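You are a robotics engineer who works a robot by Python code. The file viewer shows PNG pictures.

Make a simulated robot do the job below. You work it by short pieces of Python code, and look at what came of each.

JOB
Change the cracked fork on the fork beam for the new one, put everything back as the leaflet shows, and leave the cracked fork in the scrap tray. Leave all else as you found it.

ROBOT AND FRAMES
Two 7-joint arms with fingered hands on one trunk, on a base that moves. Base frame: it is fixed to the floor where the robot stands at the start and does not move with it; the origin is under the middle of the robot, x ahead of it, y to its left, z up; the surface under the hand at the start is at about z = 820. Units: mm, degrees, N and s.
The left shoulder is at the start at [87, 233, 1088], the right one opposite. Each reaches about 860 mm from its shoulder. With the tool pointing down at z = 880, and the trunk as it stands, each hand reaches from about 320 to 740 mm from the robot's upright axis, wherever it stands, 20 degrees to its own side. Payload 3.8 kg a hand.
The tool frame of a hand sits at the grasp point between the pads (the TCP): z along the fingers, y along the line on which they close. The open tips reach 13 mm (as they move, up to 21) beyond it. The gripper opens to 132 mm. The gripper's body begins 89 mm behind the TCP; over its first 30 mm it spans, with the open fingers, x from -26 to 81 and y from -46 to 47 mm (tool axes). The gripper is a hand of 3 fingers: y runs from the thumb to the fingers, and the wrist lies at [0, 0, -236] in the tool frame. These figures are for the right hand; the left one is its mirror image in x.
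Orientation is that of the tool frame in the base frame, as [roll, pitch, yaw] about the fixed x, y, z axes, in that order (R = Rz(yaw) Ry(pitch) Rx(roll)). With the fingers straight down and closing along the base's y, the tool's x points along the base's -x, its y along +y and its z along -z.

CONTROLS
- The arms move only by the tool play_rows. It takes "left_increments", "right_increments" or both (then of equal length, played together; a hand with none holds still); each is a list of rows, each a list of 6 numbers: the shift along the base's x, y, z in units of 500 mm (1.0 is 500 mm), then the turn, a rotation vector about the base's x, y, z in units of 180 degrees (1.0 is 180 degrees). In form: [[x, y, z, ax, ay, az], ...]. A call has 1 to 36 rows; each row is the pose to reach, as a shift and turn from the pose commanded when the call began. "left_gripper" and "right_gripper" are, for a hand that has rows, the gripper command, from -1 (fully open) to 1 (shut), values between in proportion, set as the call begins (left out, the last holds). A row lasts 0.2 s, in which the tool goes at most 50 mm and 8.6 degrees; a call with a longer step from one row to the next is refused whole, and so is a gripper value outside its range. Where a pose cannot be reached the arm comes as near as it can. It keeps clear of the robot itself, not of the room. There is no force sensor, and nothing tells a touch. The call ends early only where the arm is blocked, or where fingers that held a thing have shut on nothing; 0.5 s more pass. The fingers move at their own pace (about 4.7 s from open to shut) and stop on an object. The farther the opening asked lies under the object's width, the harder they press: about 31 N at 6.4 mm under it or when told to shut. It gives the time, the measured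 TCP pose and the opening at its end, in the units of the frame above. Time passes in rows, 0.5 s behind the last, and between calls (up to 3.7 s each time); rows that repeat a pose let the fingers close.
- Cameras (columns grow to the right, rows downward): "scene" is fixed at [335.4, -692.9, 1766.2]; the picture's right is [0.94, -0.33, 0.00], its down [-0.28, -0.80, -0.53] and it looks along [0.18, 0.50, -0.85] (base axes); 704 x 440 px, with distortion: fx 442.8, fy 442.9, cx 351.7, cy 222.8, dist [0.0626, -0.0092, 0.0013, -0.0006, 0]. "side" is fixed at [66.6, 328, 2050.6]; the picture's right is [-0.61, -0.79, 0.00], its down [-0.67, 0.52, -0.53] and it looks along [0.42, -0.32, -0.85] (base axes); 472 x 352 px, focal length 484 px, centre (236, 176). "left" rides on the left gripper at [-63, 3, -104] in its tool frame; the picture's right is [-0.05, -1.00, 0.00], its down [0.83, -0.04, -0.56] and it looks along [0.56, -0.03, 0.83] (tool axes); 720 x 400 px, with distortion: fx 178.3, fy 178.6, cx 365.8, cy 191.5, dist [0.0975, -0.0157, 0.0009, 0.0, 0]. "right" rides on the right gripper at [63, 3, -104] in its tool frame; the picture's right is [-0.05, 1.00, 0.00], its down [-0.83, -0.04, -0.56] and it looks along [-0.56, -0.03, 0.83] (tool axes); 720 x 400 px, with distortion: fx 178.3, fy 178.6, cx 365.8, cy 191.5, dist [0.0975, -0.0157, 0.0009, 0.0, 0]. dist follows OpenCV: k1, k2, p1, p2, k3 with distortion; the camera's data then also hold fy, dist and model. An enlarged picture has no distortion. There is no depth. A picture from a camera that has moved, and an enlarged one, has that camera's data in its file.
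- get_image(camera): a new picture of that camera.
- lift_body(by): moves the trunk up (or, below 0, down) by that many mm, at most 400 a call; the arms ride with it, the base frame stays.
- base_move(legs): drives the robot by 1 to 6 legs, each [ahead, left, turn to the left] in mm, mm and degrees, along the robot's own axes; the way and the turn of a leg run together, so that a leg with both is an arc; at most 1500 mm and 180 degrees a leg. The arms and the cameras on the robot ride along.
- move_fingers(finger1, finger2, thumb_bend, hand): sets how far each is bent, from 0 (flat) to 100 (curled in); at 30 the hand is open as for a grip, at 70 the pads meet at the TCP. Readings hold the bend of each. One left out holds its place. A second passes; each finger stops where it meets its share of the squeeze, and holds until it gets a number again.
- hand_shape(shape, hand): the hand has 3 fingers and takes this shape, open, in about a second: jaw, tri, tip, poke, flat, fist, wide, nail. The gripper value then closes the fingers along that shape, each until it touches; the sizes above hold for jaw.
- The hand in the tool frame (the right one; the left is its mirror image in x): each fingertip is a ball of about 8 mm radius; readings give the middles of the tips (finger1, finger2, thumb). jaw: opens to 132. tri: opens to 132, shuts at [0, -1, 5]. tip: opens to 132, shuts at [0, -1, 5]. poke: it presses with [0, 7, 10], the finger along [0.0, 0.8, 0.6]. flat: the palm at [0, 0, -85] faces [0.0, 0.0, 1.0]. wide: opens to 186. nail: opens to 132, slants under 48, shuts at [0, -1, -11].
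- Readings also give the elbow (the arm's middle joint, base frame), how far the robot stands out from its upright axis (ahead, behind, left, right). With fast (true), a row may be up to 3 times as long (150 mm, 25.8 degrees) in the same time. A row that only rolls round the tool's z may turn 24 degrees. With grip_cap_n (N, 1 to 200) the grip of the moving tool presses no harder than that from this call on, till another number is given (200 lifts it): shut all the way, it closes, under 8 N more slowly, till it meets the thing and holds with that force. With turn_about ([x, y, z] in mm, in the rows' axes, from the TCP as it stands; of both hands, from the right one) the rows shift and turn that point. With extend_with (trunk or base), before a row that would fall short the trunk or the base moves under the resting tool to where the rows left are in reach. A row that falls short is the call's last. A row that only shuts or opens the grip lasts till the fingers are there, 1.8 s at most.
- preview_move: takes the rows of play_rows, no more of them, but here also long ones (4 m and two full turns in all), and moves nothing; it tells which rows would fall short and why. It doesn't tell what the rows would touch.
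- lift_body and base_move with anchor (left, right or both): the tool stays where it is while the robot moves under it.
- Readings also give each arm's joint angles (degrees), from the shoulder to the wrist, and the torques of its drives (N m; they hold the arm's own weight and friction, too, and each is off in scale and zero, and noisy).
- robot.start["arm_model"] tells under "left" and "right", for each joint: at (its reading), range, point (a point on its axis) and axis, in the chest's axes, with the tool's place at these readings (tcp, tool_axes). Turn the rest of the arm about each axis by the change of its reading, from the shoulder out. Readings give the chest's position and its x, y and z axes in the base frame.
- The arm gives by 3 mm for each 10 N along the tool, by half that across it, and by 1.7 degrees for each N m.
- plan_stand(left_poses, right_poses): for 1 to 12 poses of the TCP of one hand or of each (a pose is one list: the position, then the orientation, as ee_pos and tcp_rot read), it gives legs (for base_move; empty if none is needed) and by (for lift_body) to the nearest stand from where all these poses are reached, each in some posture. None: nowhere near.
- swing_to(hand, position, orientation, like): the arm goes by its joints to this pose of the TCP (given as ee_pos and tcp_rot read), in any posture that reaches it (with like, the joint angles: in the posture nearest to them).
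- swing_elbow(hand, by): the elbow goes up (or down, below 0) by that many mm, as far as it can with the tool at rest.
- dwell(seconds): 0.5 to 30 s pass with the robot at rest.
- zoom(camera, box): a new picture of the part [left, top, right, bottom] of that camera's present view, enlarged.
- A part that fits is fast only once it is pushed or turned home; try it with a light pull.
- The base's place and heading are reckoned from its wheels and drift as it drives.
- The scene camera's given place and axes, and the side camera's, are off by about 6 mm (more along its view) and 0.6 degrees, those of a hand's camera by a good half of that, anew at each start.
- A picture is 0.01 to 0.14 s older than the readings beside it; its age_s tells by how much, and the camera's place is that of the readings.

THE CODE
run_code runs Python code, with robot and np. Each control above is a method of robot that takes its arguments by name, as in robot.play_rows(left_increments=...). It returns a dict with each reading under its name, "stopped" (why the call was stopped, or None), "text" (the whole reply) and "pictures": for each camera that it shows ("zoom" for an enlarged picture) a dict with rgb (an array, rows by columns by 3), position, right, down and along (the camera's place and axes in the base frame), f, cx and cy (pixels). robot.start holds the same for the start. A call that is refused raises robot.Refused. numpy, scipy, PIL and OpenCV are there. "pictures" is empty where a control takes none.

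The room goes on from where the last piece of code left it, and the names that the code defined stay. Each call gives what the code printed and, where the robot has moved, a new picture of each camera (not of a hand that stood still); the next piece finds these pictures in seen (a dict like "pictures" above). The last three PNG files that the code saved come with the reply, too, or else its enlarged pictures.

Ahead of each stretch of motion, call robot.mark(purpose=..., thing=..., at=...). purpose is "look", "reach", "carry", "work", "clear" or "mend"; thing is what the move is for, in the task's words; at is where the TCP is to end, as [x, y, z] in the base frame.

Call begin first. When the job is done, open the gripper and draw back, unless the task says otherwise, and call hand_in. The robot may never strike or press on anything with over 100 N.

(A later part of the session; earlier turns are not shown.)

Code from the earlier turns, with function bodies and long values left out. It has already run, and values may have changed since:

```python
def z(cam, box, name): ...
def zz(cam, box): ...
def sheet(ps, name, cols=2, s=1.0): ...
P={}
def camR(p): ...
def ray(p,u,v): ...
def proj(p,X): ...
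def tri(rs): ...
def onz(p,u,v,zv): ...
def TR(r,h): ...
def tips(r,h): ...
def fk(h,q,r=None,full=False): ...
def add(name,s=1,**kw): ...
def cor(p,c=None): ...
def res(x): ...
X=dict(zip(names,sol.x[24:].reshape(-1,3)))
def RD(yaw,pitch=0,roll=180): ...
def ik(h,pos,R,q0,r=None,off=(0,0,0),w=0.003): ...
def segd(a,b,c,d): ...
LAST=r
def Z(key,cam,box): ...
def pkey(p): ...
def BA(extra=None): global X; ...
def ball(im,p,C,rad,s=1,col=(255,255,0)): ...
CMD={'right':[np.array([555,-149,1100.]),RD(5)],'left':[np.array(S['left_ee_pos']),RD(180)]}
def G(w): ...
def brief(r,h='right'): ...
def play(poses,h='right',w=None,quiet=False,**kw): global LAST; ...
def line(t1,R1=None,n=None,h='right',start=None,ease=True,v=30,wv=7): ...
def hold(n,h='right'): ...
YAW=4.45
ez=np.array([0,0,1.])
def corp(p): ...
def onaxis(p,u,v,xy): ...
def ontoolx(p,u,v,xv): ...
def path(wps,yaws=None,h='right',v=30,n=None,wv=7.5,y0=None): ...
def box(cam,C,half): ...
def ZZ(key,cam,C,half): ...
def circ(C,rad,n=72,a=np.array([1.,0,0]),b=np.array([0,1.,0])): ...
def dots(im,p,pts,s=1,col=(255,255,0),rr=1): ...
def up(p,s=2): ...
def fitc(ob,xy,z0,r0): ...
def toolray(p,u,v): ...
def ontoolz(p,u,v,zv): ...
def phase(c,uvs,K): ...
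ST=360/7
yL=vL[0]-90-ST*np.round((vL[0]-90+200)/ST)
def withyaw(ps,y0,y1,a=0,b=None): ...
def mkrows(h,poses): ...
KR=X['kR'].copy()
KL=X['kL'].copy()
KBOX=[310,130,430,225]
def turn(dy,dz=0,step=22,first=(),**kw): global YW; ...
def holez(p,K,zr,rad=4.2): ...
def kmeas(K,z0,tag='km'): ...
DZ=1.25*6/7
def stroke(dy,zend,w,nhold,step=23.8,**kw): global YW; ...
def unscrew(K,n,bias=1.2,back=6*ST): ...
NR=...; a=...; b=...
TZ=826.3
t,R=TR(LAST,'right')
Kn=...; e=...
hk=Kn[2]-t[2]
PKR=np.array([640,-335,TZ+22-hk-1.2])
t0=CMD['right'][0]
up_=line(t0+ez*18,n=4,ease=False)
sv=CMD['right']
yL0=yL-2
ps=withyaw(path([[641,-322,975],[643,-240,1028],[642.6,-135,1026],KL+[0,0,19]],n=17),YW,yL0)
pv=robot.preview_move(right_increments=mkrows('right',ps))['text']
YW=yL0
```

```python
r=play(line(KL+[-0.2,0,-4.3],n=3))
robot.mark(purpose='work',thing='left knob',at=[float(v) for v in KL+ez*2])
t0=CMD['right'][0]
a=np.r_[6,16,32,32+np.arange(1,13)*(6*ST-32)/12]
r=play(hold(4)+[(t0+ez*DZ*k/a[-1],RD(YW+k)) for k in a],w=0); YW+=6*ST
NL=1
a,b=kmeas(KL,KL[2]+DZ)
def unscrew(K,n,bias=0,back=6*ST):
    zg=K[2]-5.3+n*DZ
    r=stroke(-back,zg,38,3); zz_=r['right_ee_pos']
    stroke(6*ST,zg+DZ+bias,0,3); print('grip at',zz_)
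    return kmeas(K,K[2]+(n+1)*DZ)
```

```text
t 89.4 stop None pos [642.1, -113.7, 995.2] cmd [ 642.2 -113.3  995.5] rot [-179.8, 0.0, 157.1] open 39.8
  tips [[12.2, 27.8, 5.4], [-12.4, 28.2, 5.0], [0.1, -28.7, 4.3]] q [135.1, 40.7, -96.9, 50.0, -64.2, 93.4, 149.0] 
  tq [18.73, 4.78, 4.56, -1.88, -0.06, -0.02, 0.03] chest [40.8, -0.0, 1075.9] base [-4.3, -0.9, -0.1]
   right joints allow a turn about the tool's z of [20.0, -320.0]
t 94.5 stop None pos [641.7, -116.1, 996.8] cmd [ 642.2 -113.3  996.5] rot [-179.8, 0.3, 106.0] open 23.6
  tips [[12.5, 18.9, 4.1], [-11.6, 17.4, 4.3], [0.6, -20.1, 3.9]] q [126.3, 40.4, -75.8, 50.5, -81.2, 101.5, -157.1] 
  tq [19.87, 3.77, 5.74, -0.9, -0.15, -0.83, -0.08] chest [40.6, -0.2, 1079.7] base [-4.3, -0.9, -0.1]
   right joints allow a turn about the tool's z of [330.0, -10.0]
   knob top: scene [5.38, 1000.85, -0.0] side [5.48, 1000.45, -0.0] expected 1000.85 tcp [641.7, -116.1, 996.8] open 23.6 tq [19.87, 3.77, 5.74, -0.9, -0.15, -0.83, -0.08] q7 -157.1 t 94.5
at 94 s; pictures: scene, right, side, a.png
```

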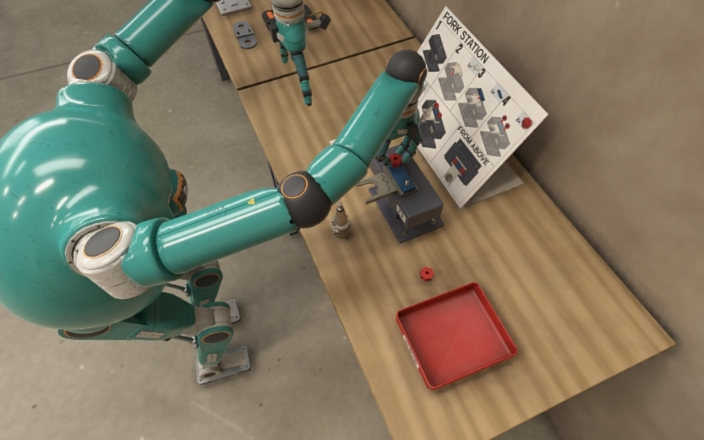

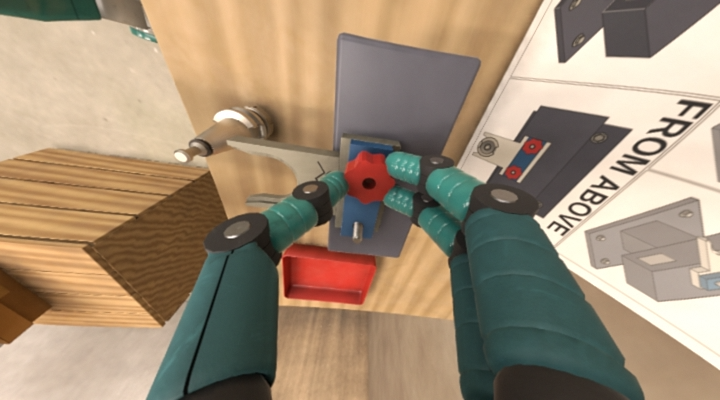

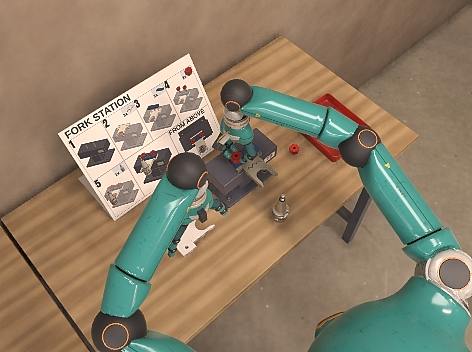

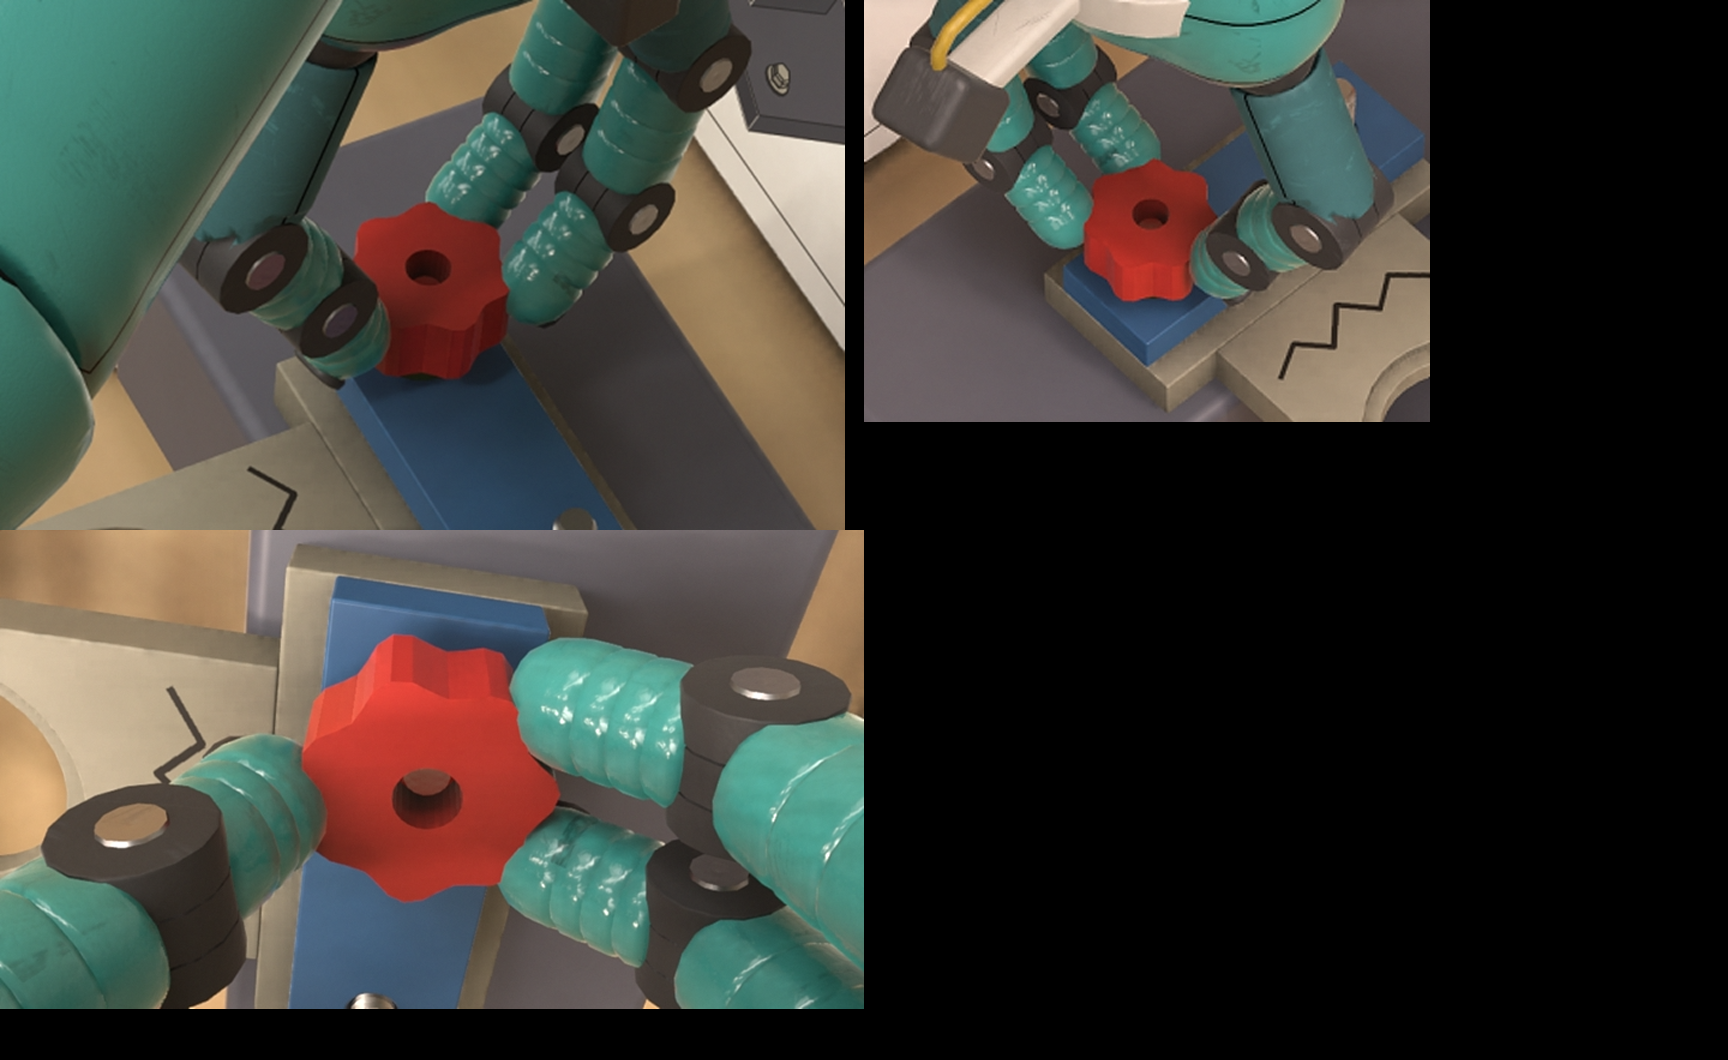

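```python
for i in range(6):
    a,b=unscrew(KL,NL,bias=0.3 if NL<4 else 1.8); NL+=1
    if abs((a+b)/2-(KL[2]-0.2+NL*DZ))>0.5: break
print(NL,YW); brief(LAST)
```

```text
grip at [642.6, -113.2, 995.5]
   knob top: scene [5.28, 1001.82, -0.0] side [5.39, 1001.52, -0.0] expected 1001.92 tcp [640.7, -113.5, 996.5] open 24.0 tq [21.01, 5.4, 5.86, -0.85, -0.36, -0.98, -0.09] q7 -157.1 t 103.5
grip at [642.9, -114.0, 996.6]
   knob top: scene [5.52, 1002.89, -0.0] side [5.35, 1002.59, -0.0] expected 1002.99 tcp [641.3, -114.1, 997.8] open 23.2 tq [20.29, 5.34, 5.48, -0.9, -0.05, -0.06, -0.02] q7 -156.7 t 112.8
grip at [641.2, -113.6, 998.7]
   knob top: scene [5.39, 1003.96, -0.0] side [5.4, 1003.76, -0.0] expected 1004.06 tcp [641.4, -114.3, 998.8] open 23.9 tq [20.48, 4.49, 5.14, -0.91, -0.24, -0.09, -0.11] q7 -157.0 t 121.8
grip at [642.3, -112.7, 999.1]
   knob top: scene [5.19, 1008.13, -0.4] side [5.46, 1007.43, 0.8] expected 1005.13 tcp [642.0, -112.9, 1002.3] open 24.9 tq [19.35, 3.73, 5.13, -0.32, 0.04, -0.36, -0.02] q7 -157.2 t 130.8
5 105.8036237599369
t 130.8 stop None pos [642.0, -112.9, 1002.3] cmd [ 642.2 -113.3 1001.6] rot [180.0, -0.2, 105.8] open 24.9
  tips [[12.3, 17.4, 4.6], [-11.2, 17.2, 5.8], [0.1, -20.0, 2.8]] q [127.4, 40.3, -75.5, 49.9, -81.1, 102.1, -157.2] 
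  tq [19.35, 3.73, 5.13, -0.32, 0.04, -0.36, -0.02] chest [40.6, -0.1, 1075.9] base [-4.3, -0.9, -0.1]
   right joints allow a turn about the tool's z of [330.0, -10.0]
at 131 s; pictures: scene, right, side, a.png
```

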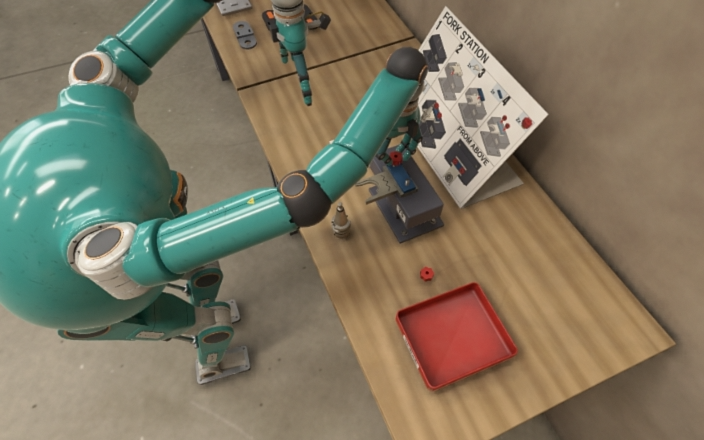

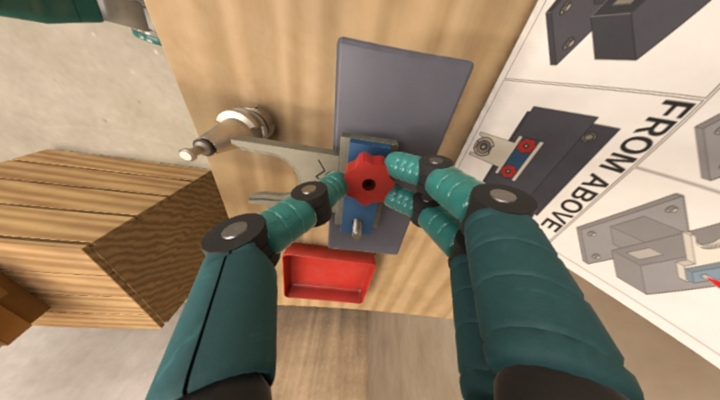

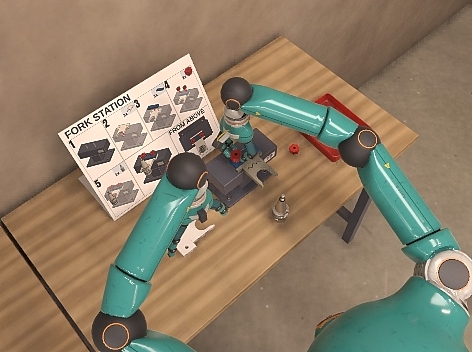

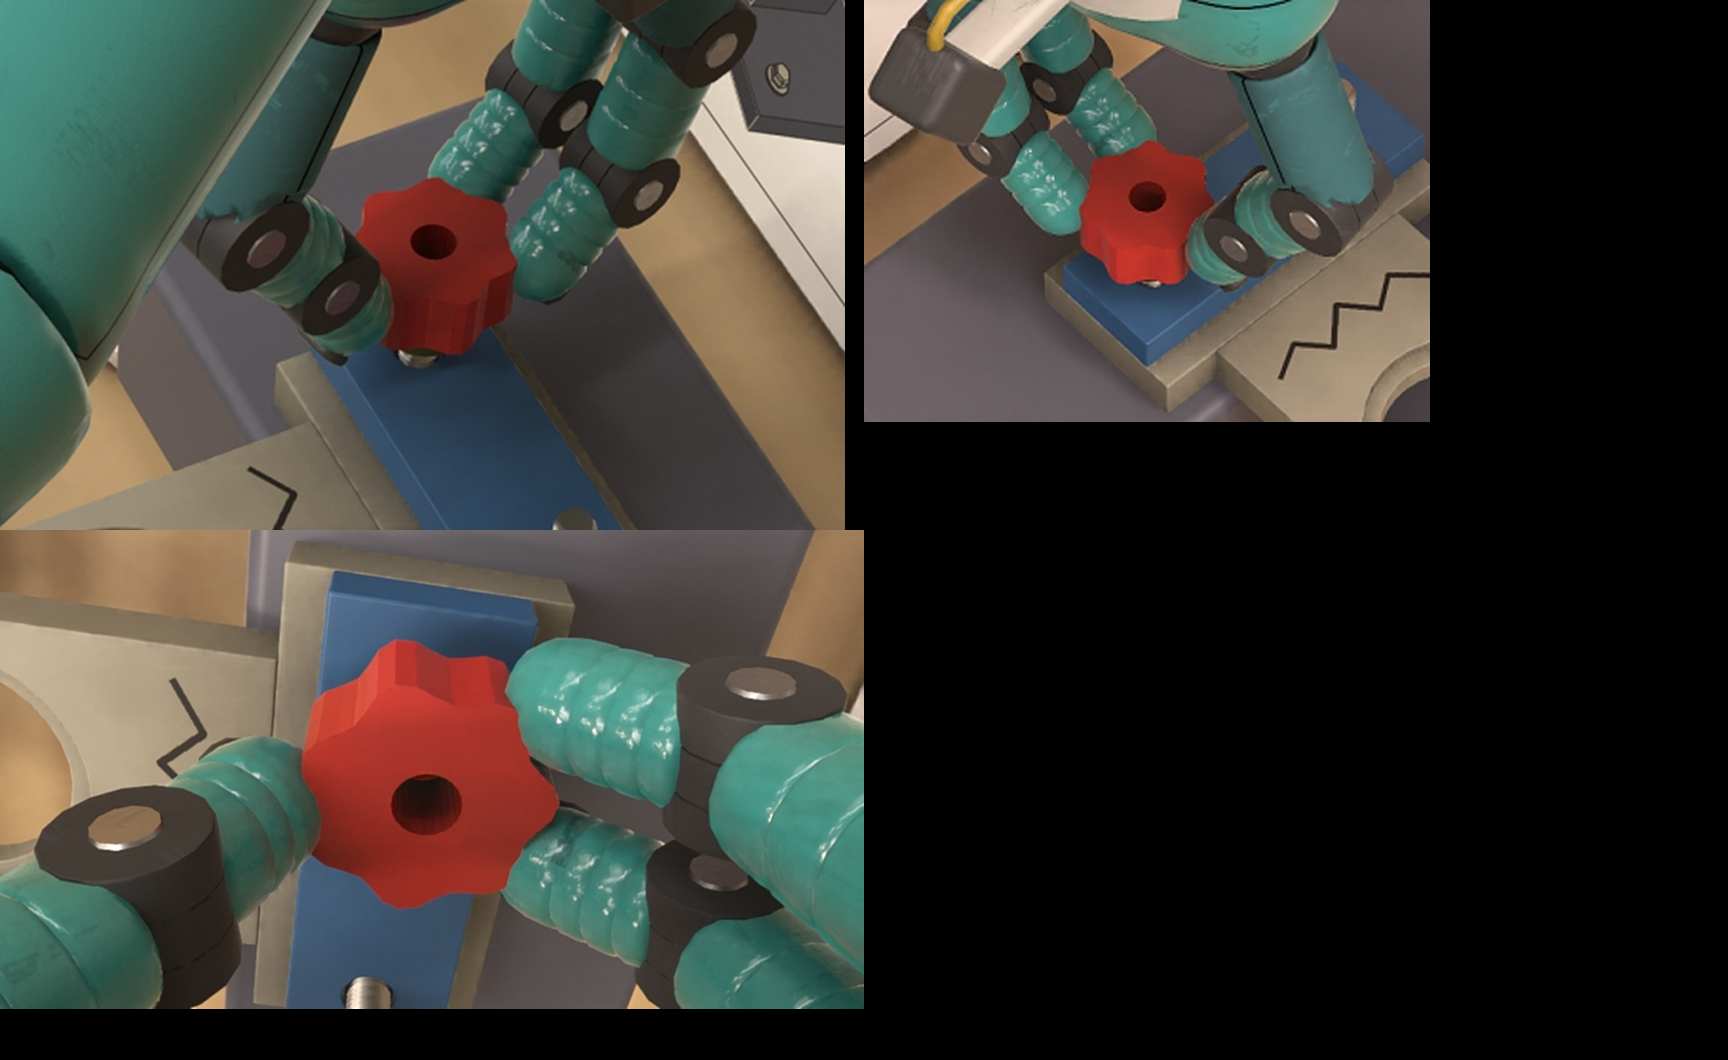

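```python
t,R=TR(LAST,'right')
Kn,e=tri([ray(cor(P['kms']),433.5/1.2,242/1.2),ray(cor(P['kmi']),(1147-864)/1.2,196.5/1.2),ray(cor(P['kmr']),426.5/1.2,(804.5-530.4)/1.2)]); print(Kn,e,R.T@(Kn-t))
hk=Kn[2]-t[2]
PKL=np.array([565,-338,TZ+22-hk-1.4])
def chain(*fs):
    sv=CMD['right']; out=[]
    for f in fs:
        out+=f(); CMD['right']=list(out[-1])
    CMD['right']=sv; return out
def ok(ps,h='right'):
    pv=robot.preview_move(**{h+'_increments':mkrows(h,ps)})['text']
    assert pv.startswith('every'),pv
t0=CMD['right'][0]
ps=chain(lambda:line(t0+ez*18,n=4,ease=False),lambda:withyaw(path([t0+[-5,-25,28],[580,-300,1010],[565,-338,930],PKL+ez*6],n=15),YW,85,0,7),lambda:line(PKL,n=2,ease=False))
ok(ps)
robot.mark(purpose='carry',thing='left knob',at=[float(v) for v in PKL])
r=play(ps); YW=85
MID=(KL+KR)/2
sheet([Z('k7','right',KBOX),ZZ('k7i','side',PKL,50)],'a.png',2,1.3)
sheet([ZZ('s2s','scene',MID-ez*20,45),ZZ('s2i','side',MID-ez*20,45)],'b.png',1,2)
```

```text
[ 642.7 -113.  1007.8] [0.2, 0.5, 0.5] [-0.3  0.6 -5.5]
t 135.3 stop None pos [565.3, -338.2, 841.2] cmd [ 565.  -338.   841.4] rot [-179.8, 0.2, 84.9] open 25.2
  tips [[11.4, 19.2, 5.6], [-11.2, 17.2, 5.8], [-0.2, -21.2, 3.0]] q [104.6, 77.6, -79.5, 87.2, -82.5, 82.4, -141.8] 
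  tq [12.71, 6.07, 6.2, -0.18, -0.05, -0.13, 0.01] chest [40.0, -0.4, 1076.2] base [-4.3, -0.9, -0.1]
   right joints allow a turn about the tool's z of [310.0, -30.0]
at 135 s; pictures: scene, right, side, a.png, b.png
```

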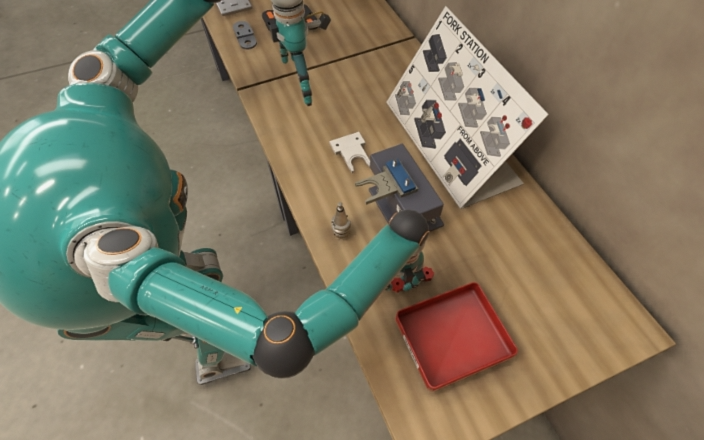

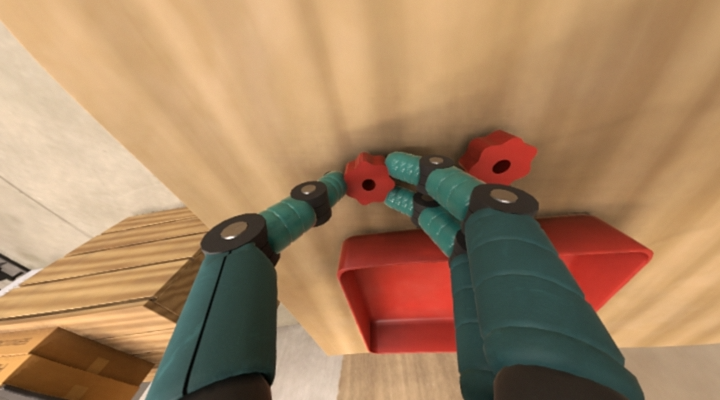

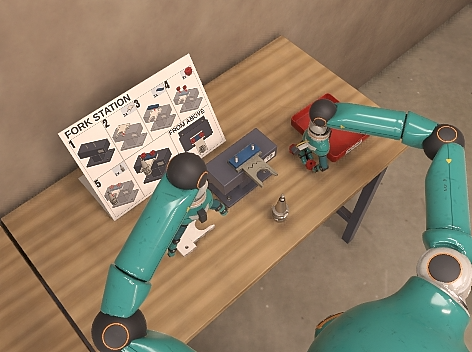

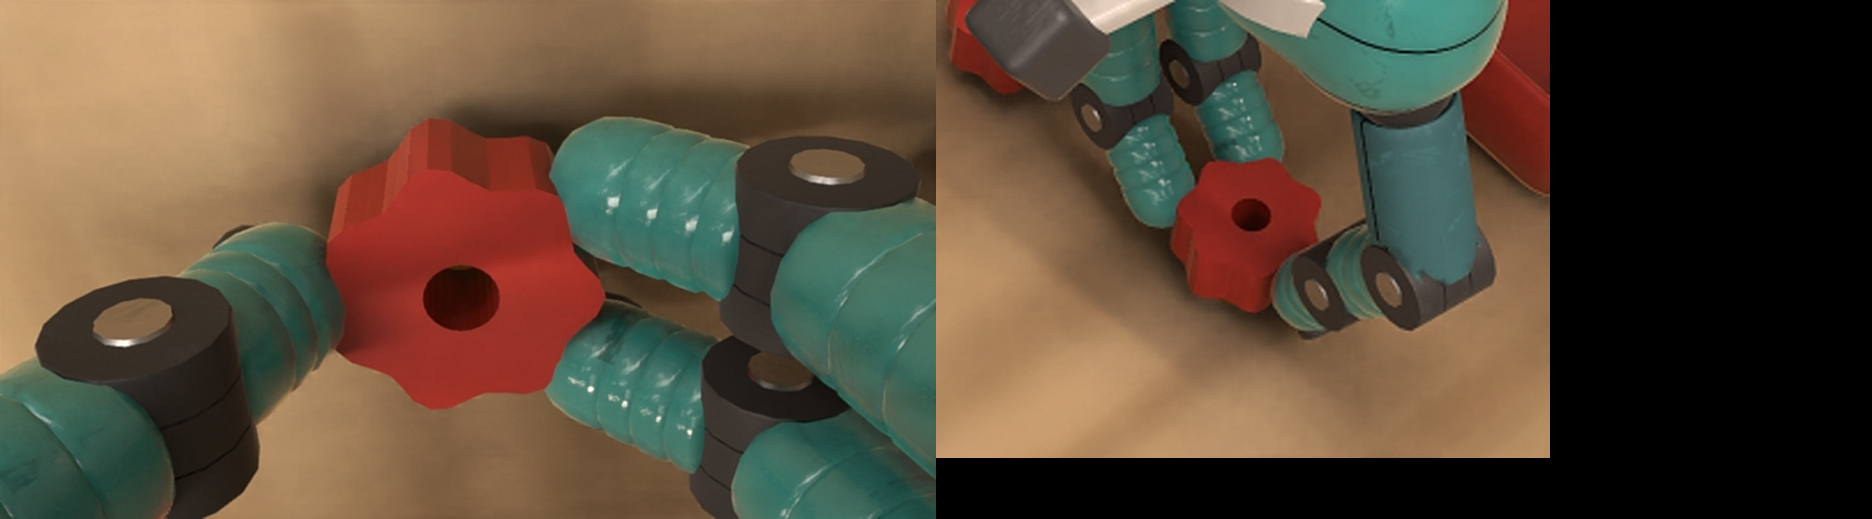

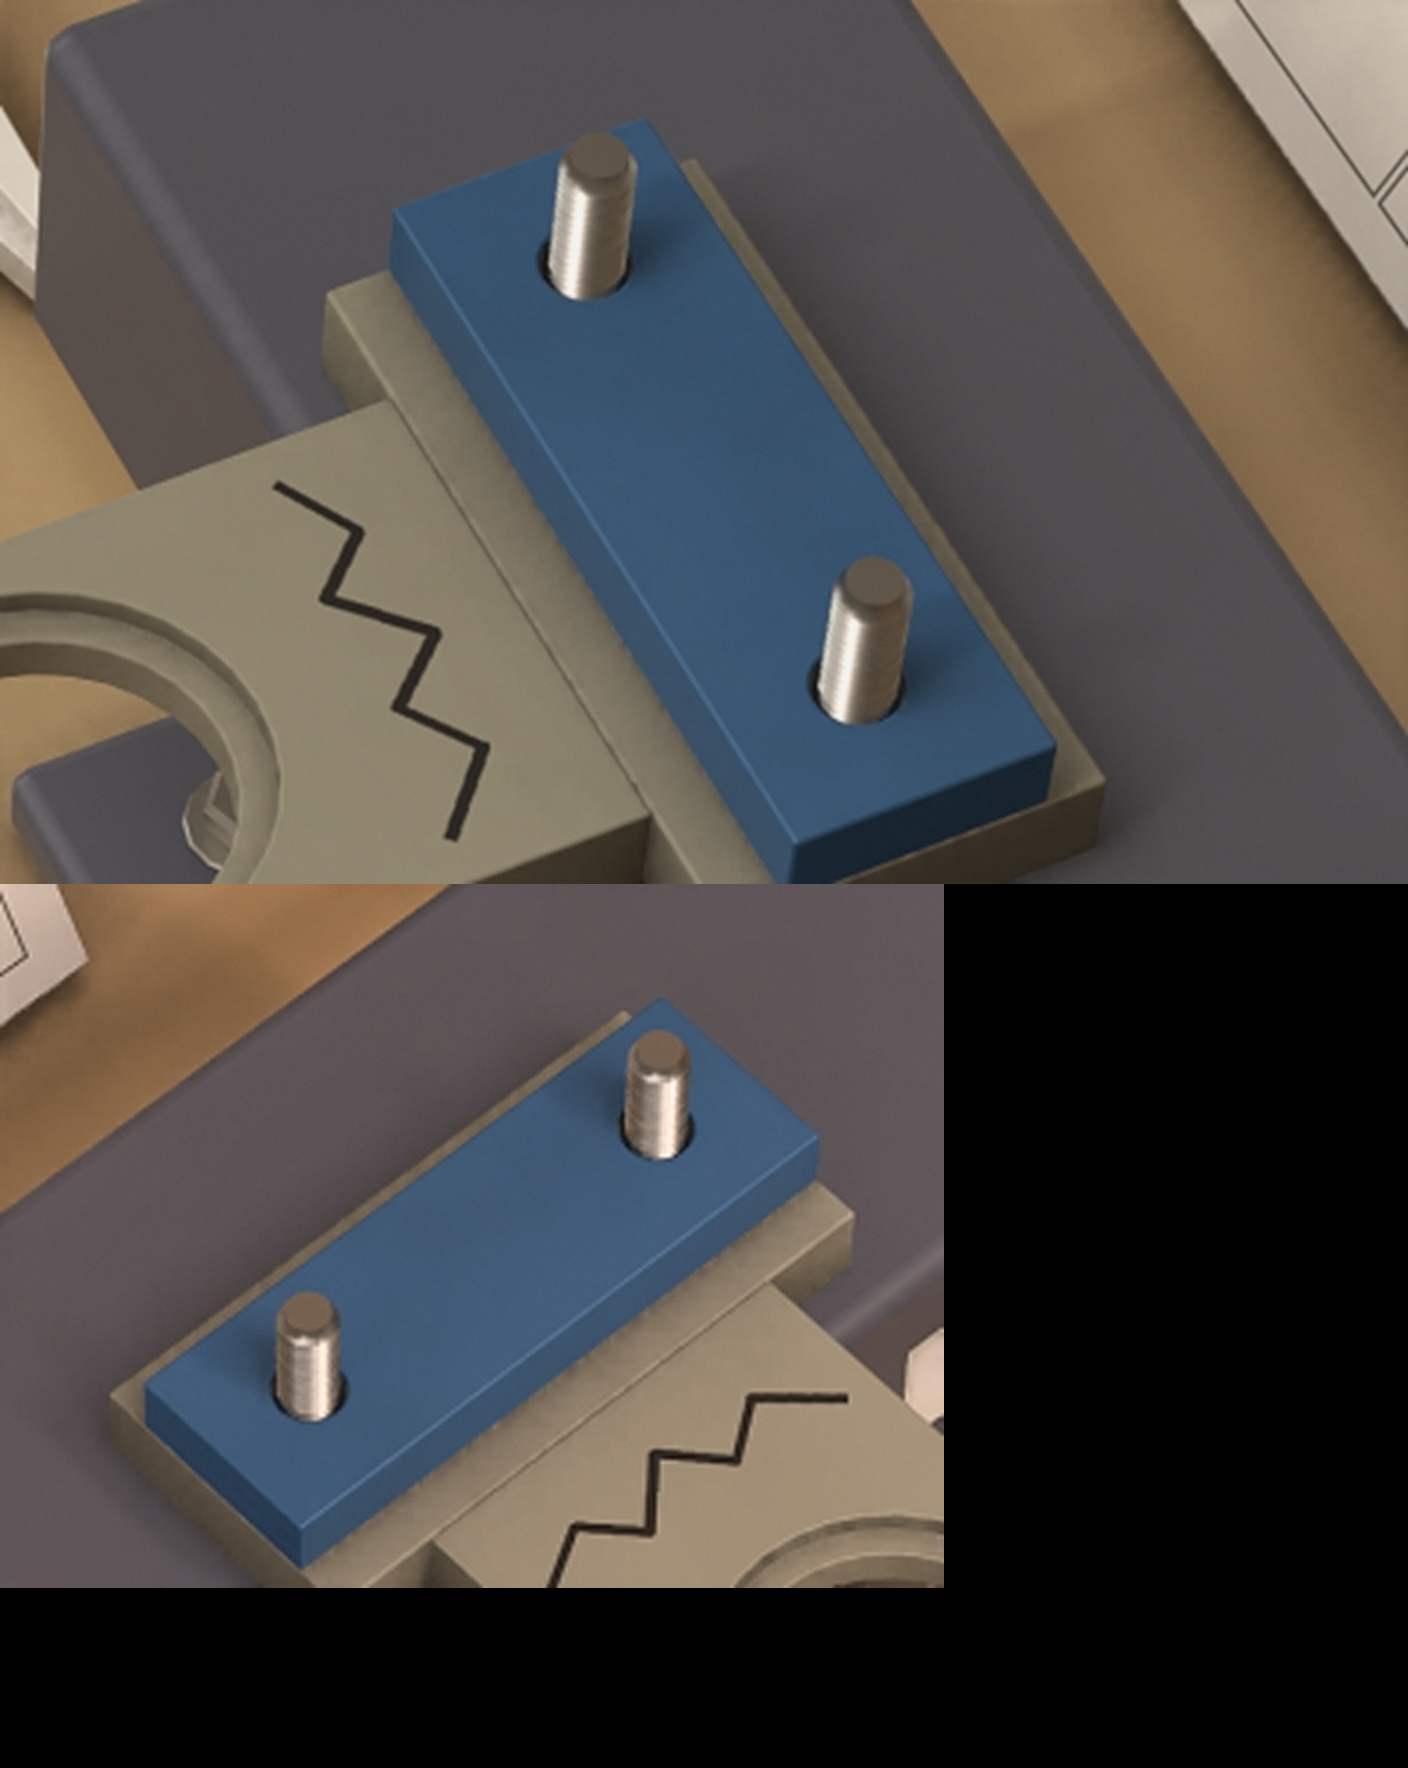

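```python
def t2(ks,a,ki,b,s=2): return tri([ray(cor(P[ks]),a[0]/s,a[1]/s),ray(cor(P[ki]),b[0]/s,b[1]/s)])
SL=t2('s2s',(598,155),'s2i',(309,1311-884)); SR=t2('s2s',(874,581),'s2i',(659,1048-884)); print(SL,SR,KL,KR)
bc=[t2('s2s',a,'s2i',(b[0],b[1]-884))[0] for a,b in [((395,210),(302,1527)),((646,118),(146,1387)),((1056,744),(662,997)),((796,845),(819,1137))]]
print(np.array(bc),np.mean(bc,0),MID,np.linalg.norm(bc[0]-bc[1]))
robot.mark(purpose='clear',thing='left knob',at=[565.,-338.,885.])
r=play(hold(3)+line(PKL+ez*42,n=3),w=40)
sheet([Z('k8','right',[320,100,420,190])],'b.png',2,1.3)
BG=np.r_[MID[:2],981.0]
ps=withyaw(path([[572,-325,975],[630,-220,1028],np.r_[MID[:2],1018],BG+ez*6],n=15),YW,90+YAW)
ok(ps)
robot.mark(purpose='reach',thing='clamp bar',at=[float(v) for v in BG])
r=play(ps); YW=90+YAW
BBOX=[290,90,450,240]
sheet([Z('b1','right',BBOX)],'a.png',1,2)
sheet([ZZ('b1s','scene',BG,50),ZZ('b1i','side',BG,50)],'c.png',2,1.3)
```

```text
(array([ 642.2, -113.2,  994.8]), [0.0, 0.0]) (array([ 647.1, -172.9,  994.8]), [0.2, 0.2]) [ 642.4 -113.3  999.8] [ 647.  -172.9  999.8]
[[ 626.4  -99.9  977.4]
 [ 655.6  -97.3  977.1]
 [ 662.9 -186.5  977.5]
 [ 633.6 -188.8  977. ]] [ 644.6 -143.1  977.3] [ 644.7 -143.1  999.8] 29.297545615056517
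t 137.8 stop None pos [564.5, -337.4, 884.0] cmd [ 565.  -338.   883.4] rot [-179.8, 0.2, 84.9] open 41.6
  tips [[12.5, 27.9, 4.5], [-11.5, 28.1, 4.6], [-0.5, -28.4, 4.3]] q [107.9, 78.6, -77.6, 87.0, -80.9, 87.4, -142.1] 
  tq [13.97, 5.12, 6.45, -1.12, 0.0, 0.06, -0.03] chest [40.2, -0.5, 1076.1] base [-4.3, -0.9, -0.1]
   right joints allow a turn about the tool's z of [310.0, -30.0]
t 141.4 stop None pos [644.4, -143.6, 988.8] cmd [ 644.7 -143.1  987. ] rot [179.7, -0.3, 94.4] open 41.6
  tips [[12.5, 27.9, 4.5], [-11.5, 28.1, 4.6], [-0.5, -28.4, 4.3]] q [125.3, 44.7, -76.2, 53.5, -80.9, 100.5, -147.0] 
  tq [18.35, 4.99, 5.32, -0.4, 0.05, -0.06, 0.04] chest [40.5, -0.2, 1076.1] base [-4.3, -0.9, -0.1]
   right joints allow a turn about the tool's z of [320.0, -20.0]
at 141 s; pictures: scene, right, side, b.png, a.png, c.png
```

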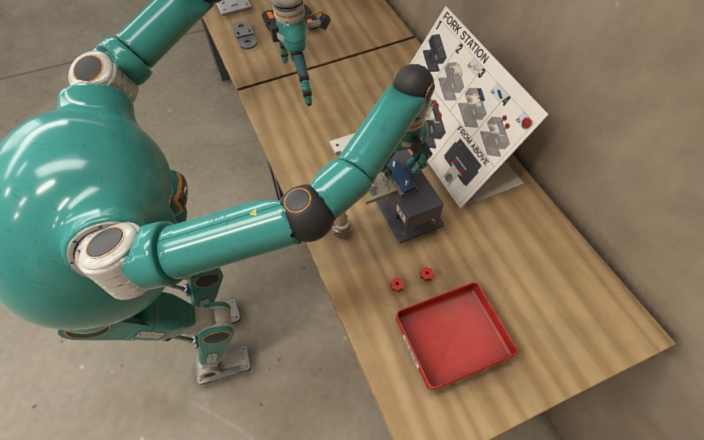

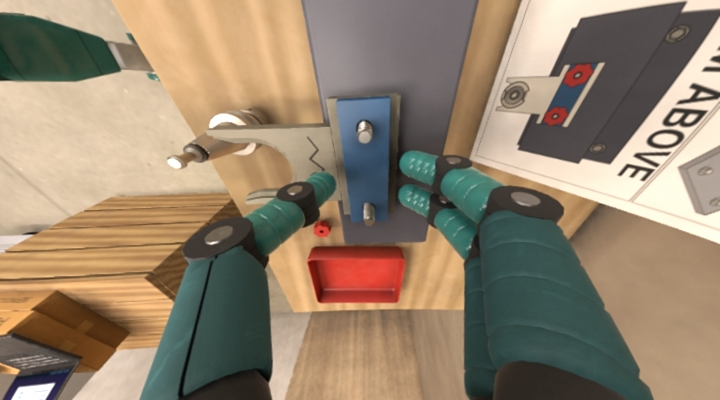

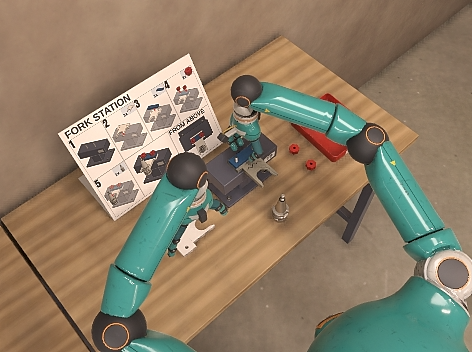

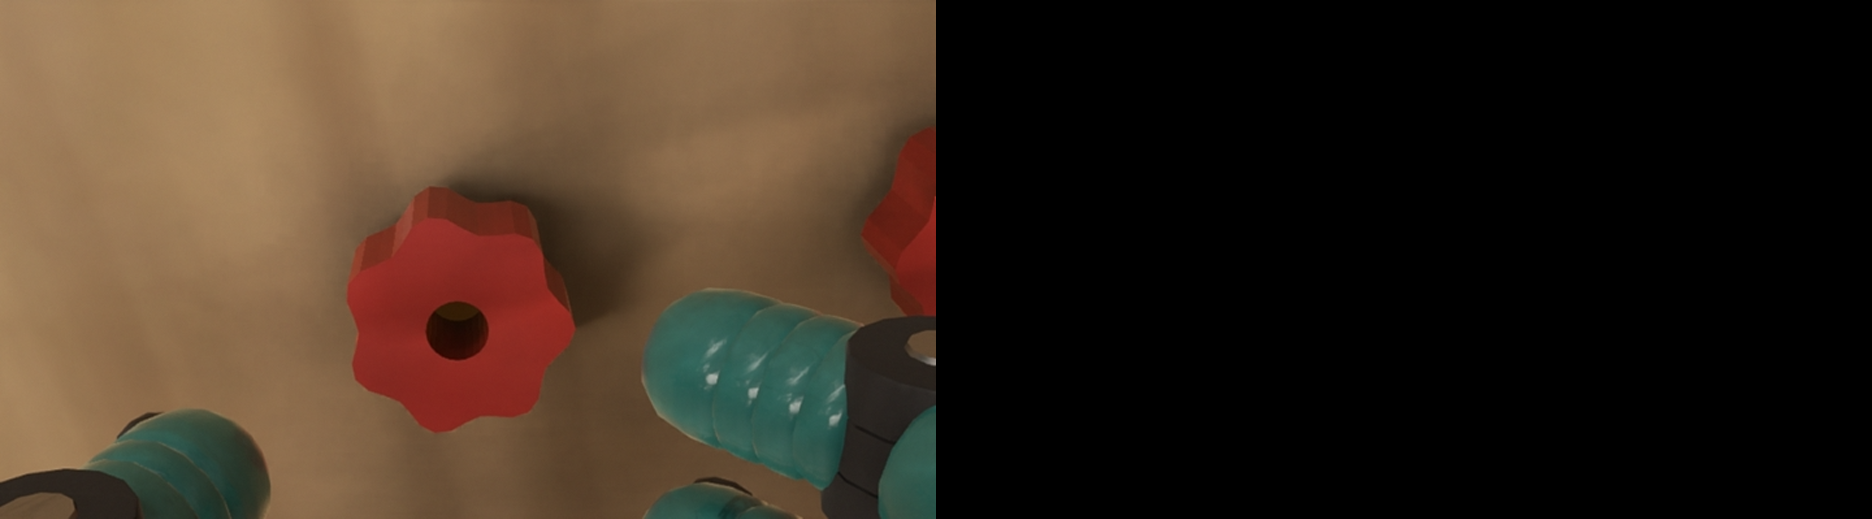

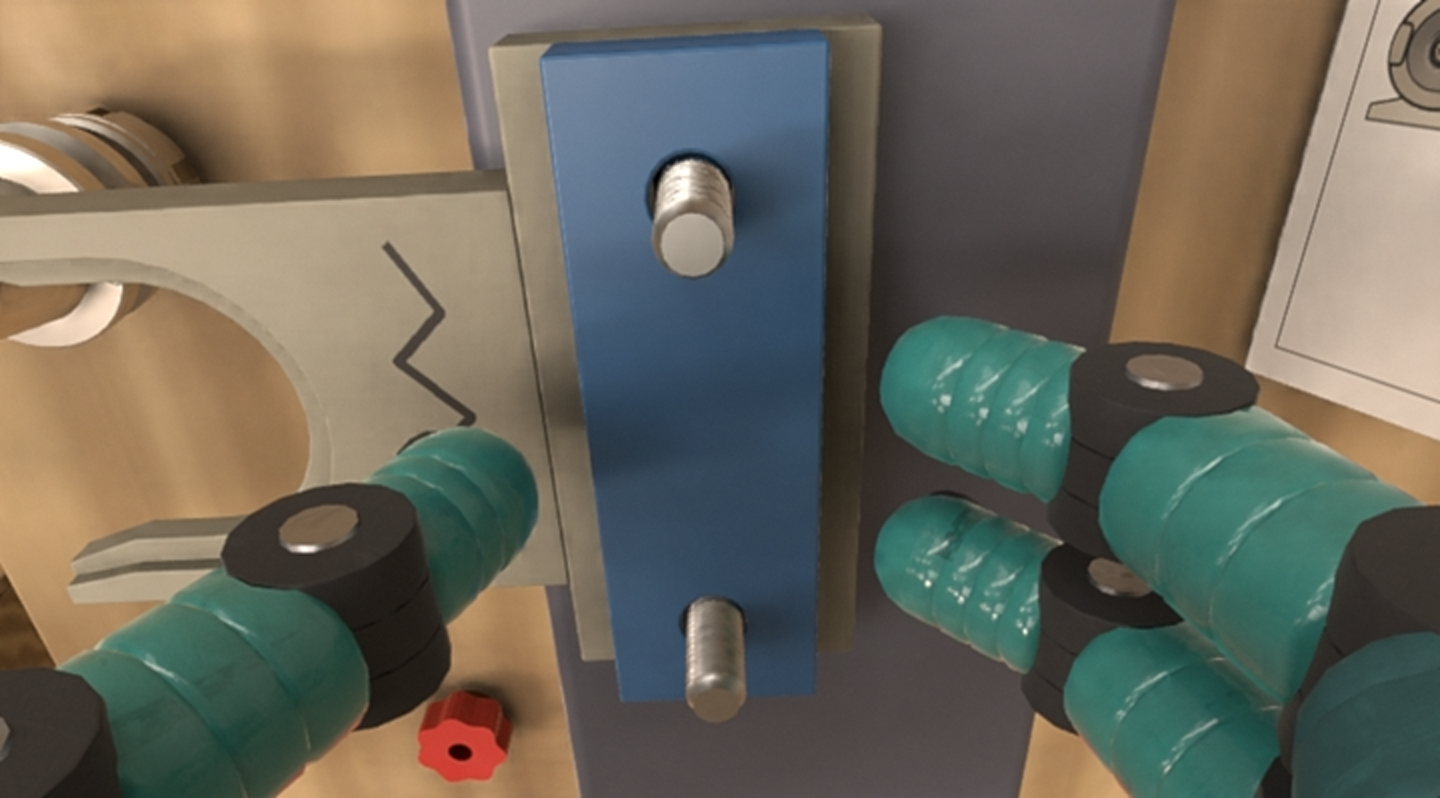

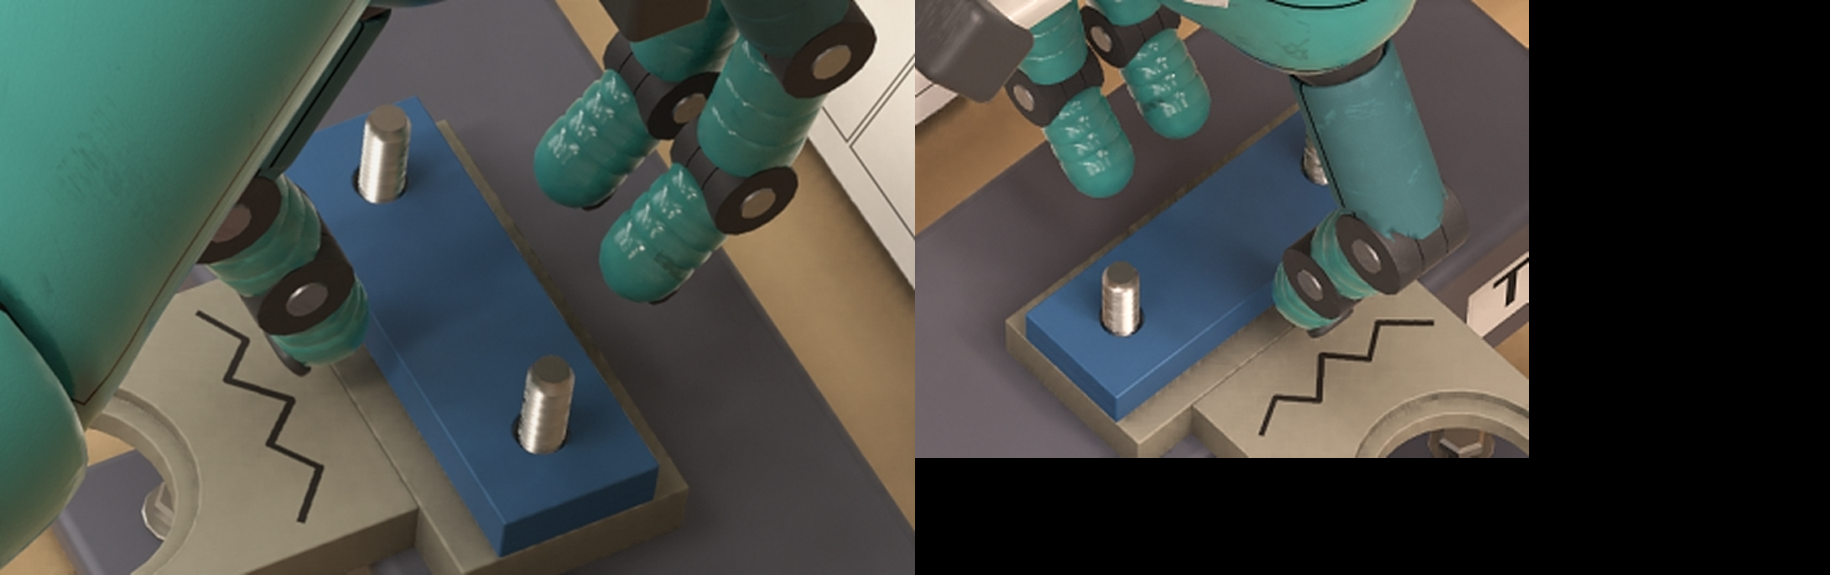

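```python
r=play(line(np.r_[MID[:2],978.0],n=3))
sheet([Z('b2','right',BBOX)],'a.png',1,2)
sheet([ZZ('b2s','scene',BG,50),ZZ('b2i','side',BG,50)],'c.png',2,1.3)
```

```text
t 142.5 stop None pos [645.6, -143.0, 978.8] cmd [ 644.7 -143.1  978. ] rot [179.7, -0.2, 94.3] open 41.6
  tips [[12.5, 27.9, 4.5], [-11.5, 28.1, 4.6], [-0.5, -28.4, 4.3]] q [124.4, 44.8, -76.2, 54.4, -81.2, 99.6, -146.5] 
  tq [18.61, 5.07, 5.17, -0.43, 0.0, -0.03, 0.0] chest [40.5, -0.2, 1076.1] base [-4.3, -0.9, -0.1]
   right joints allow a turn about the tool's z of [320.0, -20.0]
at 143 s; pictures: scene, right, side, a.png, c.png
```

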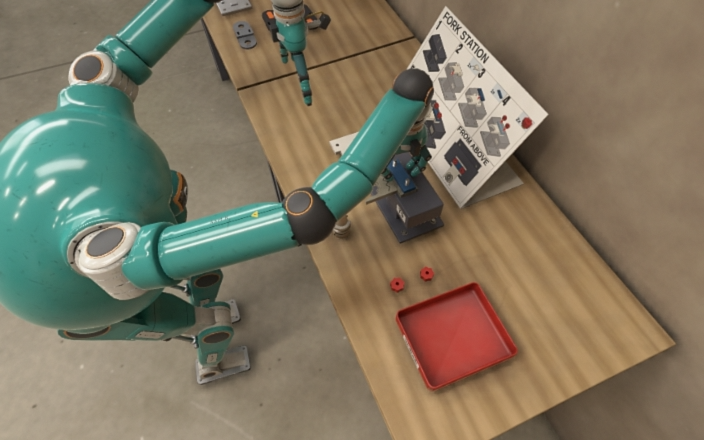

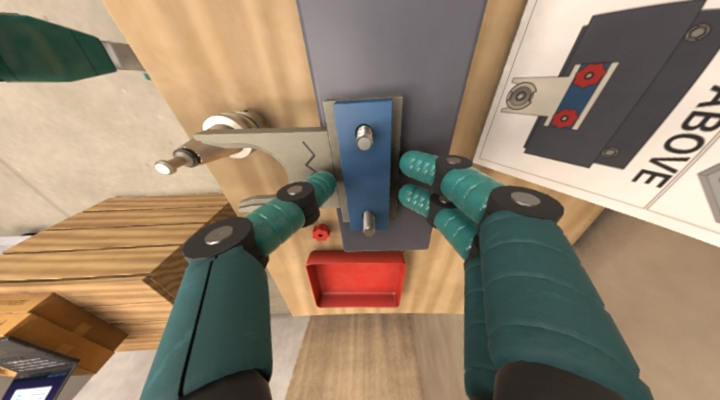

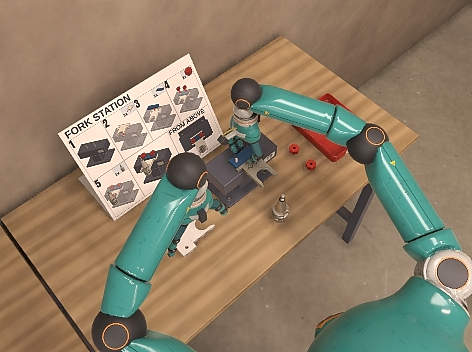

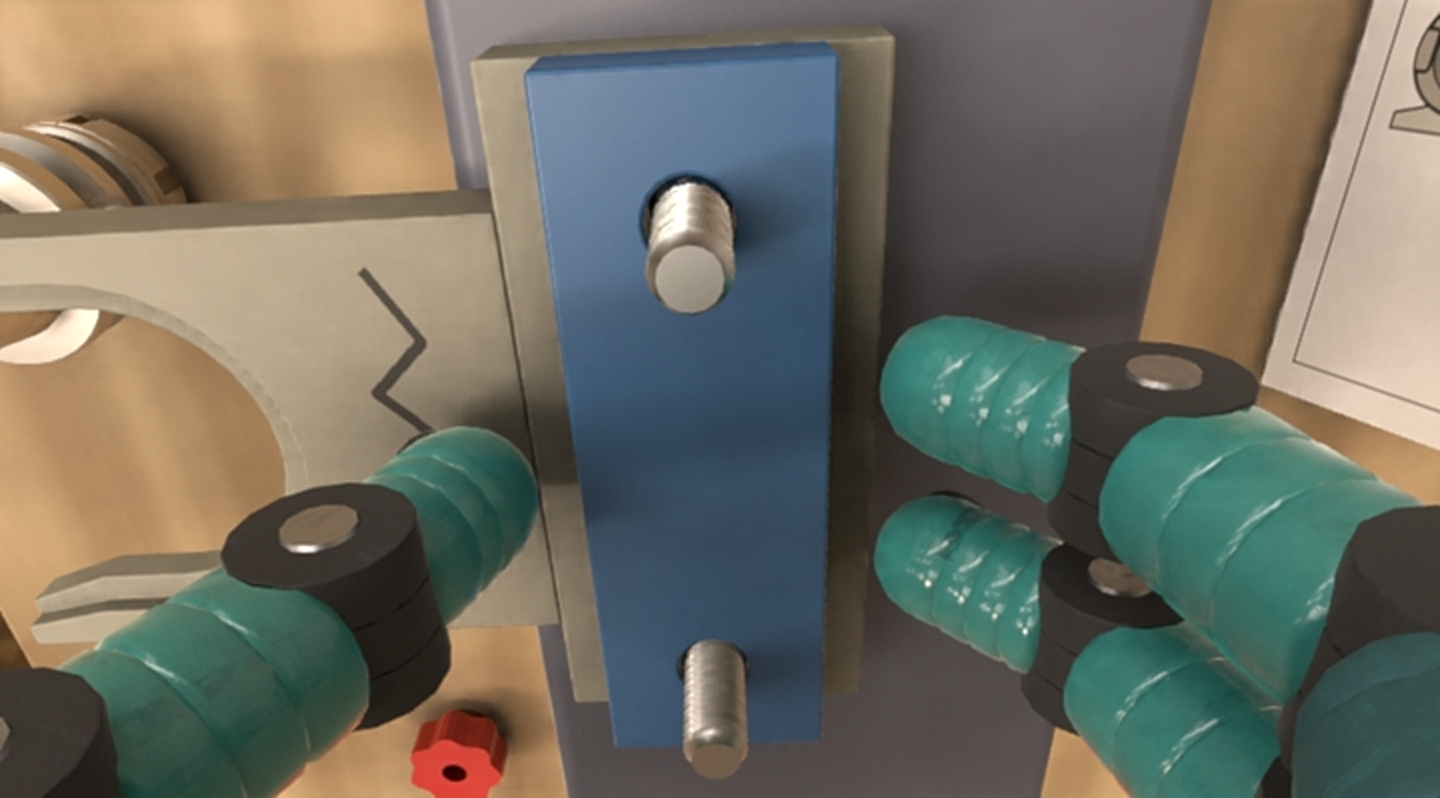

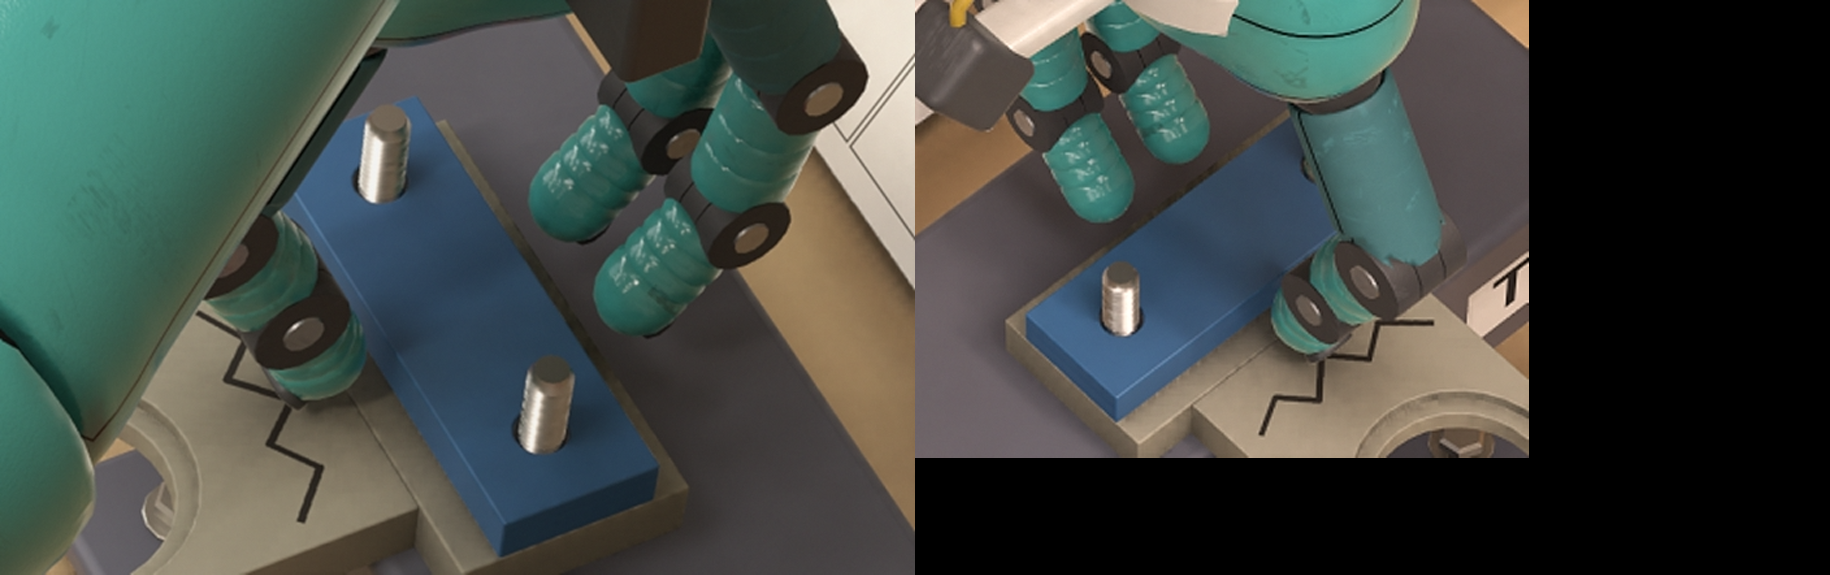

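```python
r=play(line(np.r_[MID[:2]-[0.3,0],975.5],n=1))
sheet([Z('b3','right',BBOX)],'a.png',1,2)
sheet([ZZ('b3s','scene',BG,50),ZZ('b3i','side',BG,50)],'c.png',2,1.3)
```

```text
t 143.1 stop None pos [644.4, -143.0, 976.5] cmd [ 644.4 -143.1  975.5] rot [179.7, -0.3, 94.4] open 41.6
  tips [[12.5, 27.9, 4.5], [-11.5, 28.1, 4.6], [-0.5, -28.4, 4.3]] q [124.2, 44.9, -76.3, 54.7, -81.2, 99.4, -146.4] 
  tq [18.55, 5.1, 5.19, -0.2, -0.04, -0.05, 0.03] chest [40.6, -0.2, 1076.1] base [-4.3, -0.9, -0.1]
   right joints allow a turn about the tool's z of [320.0, -20.0]
at 143 s; pictures: scene, side, a.png, c.png
```

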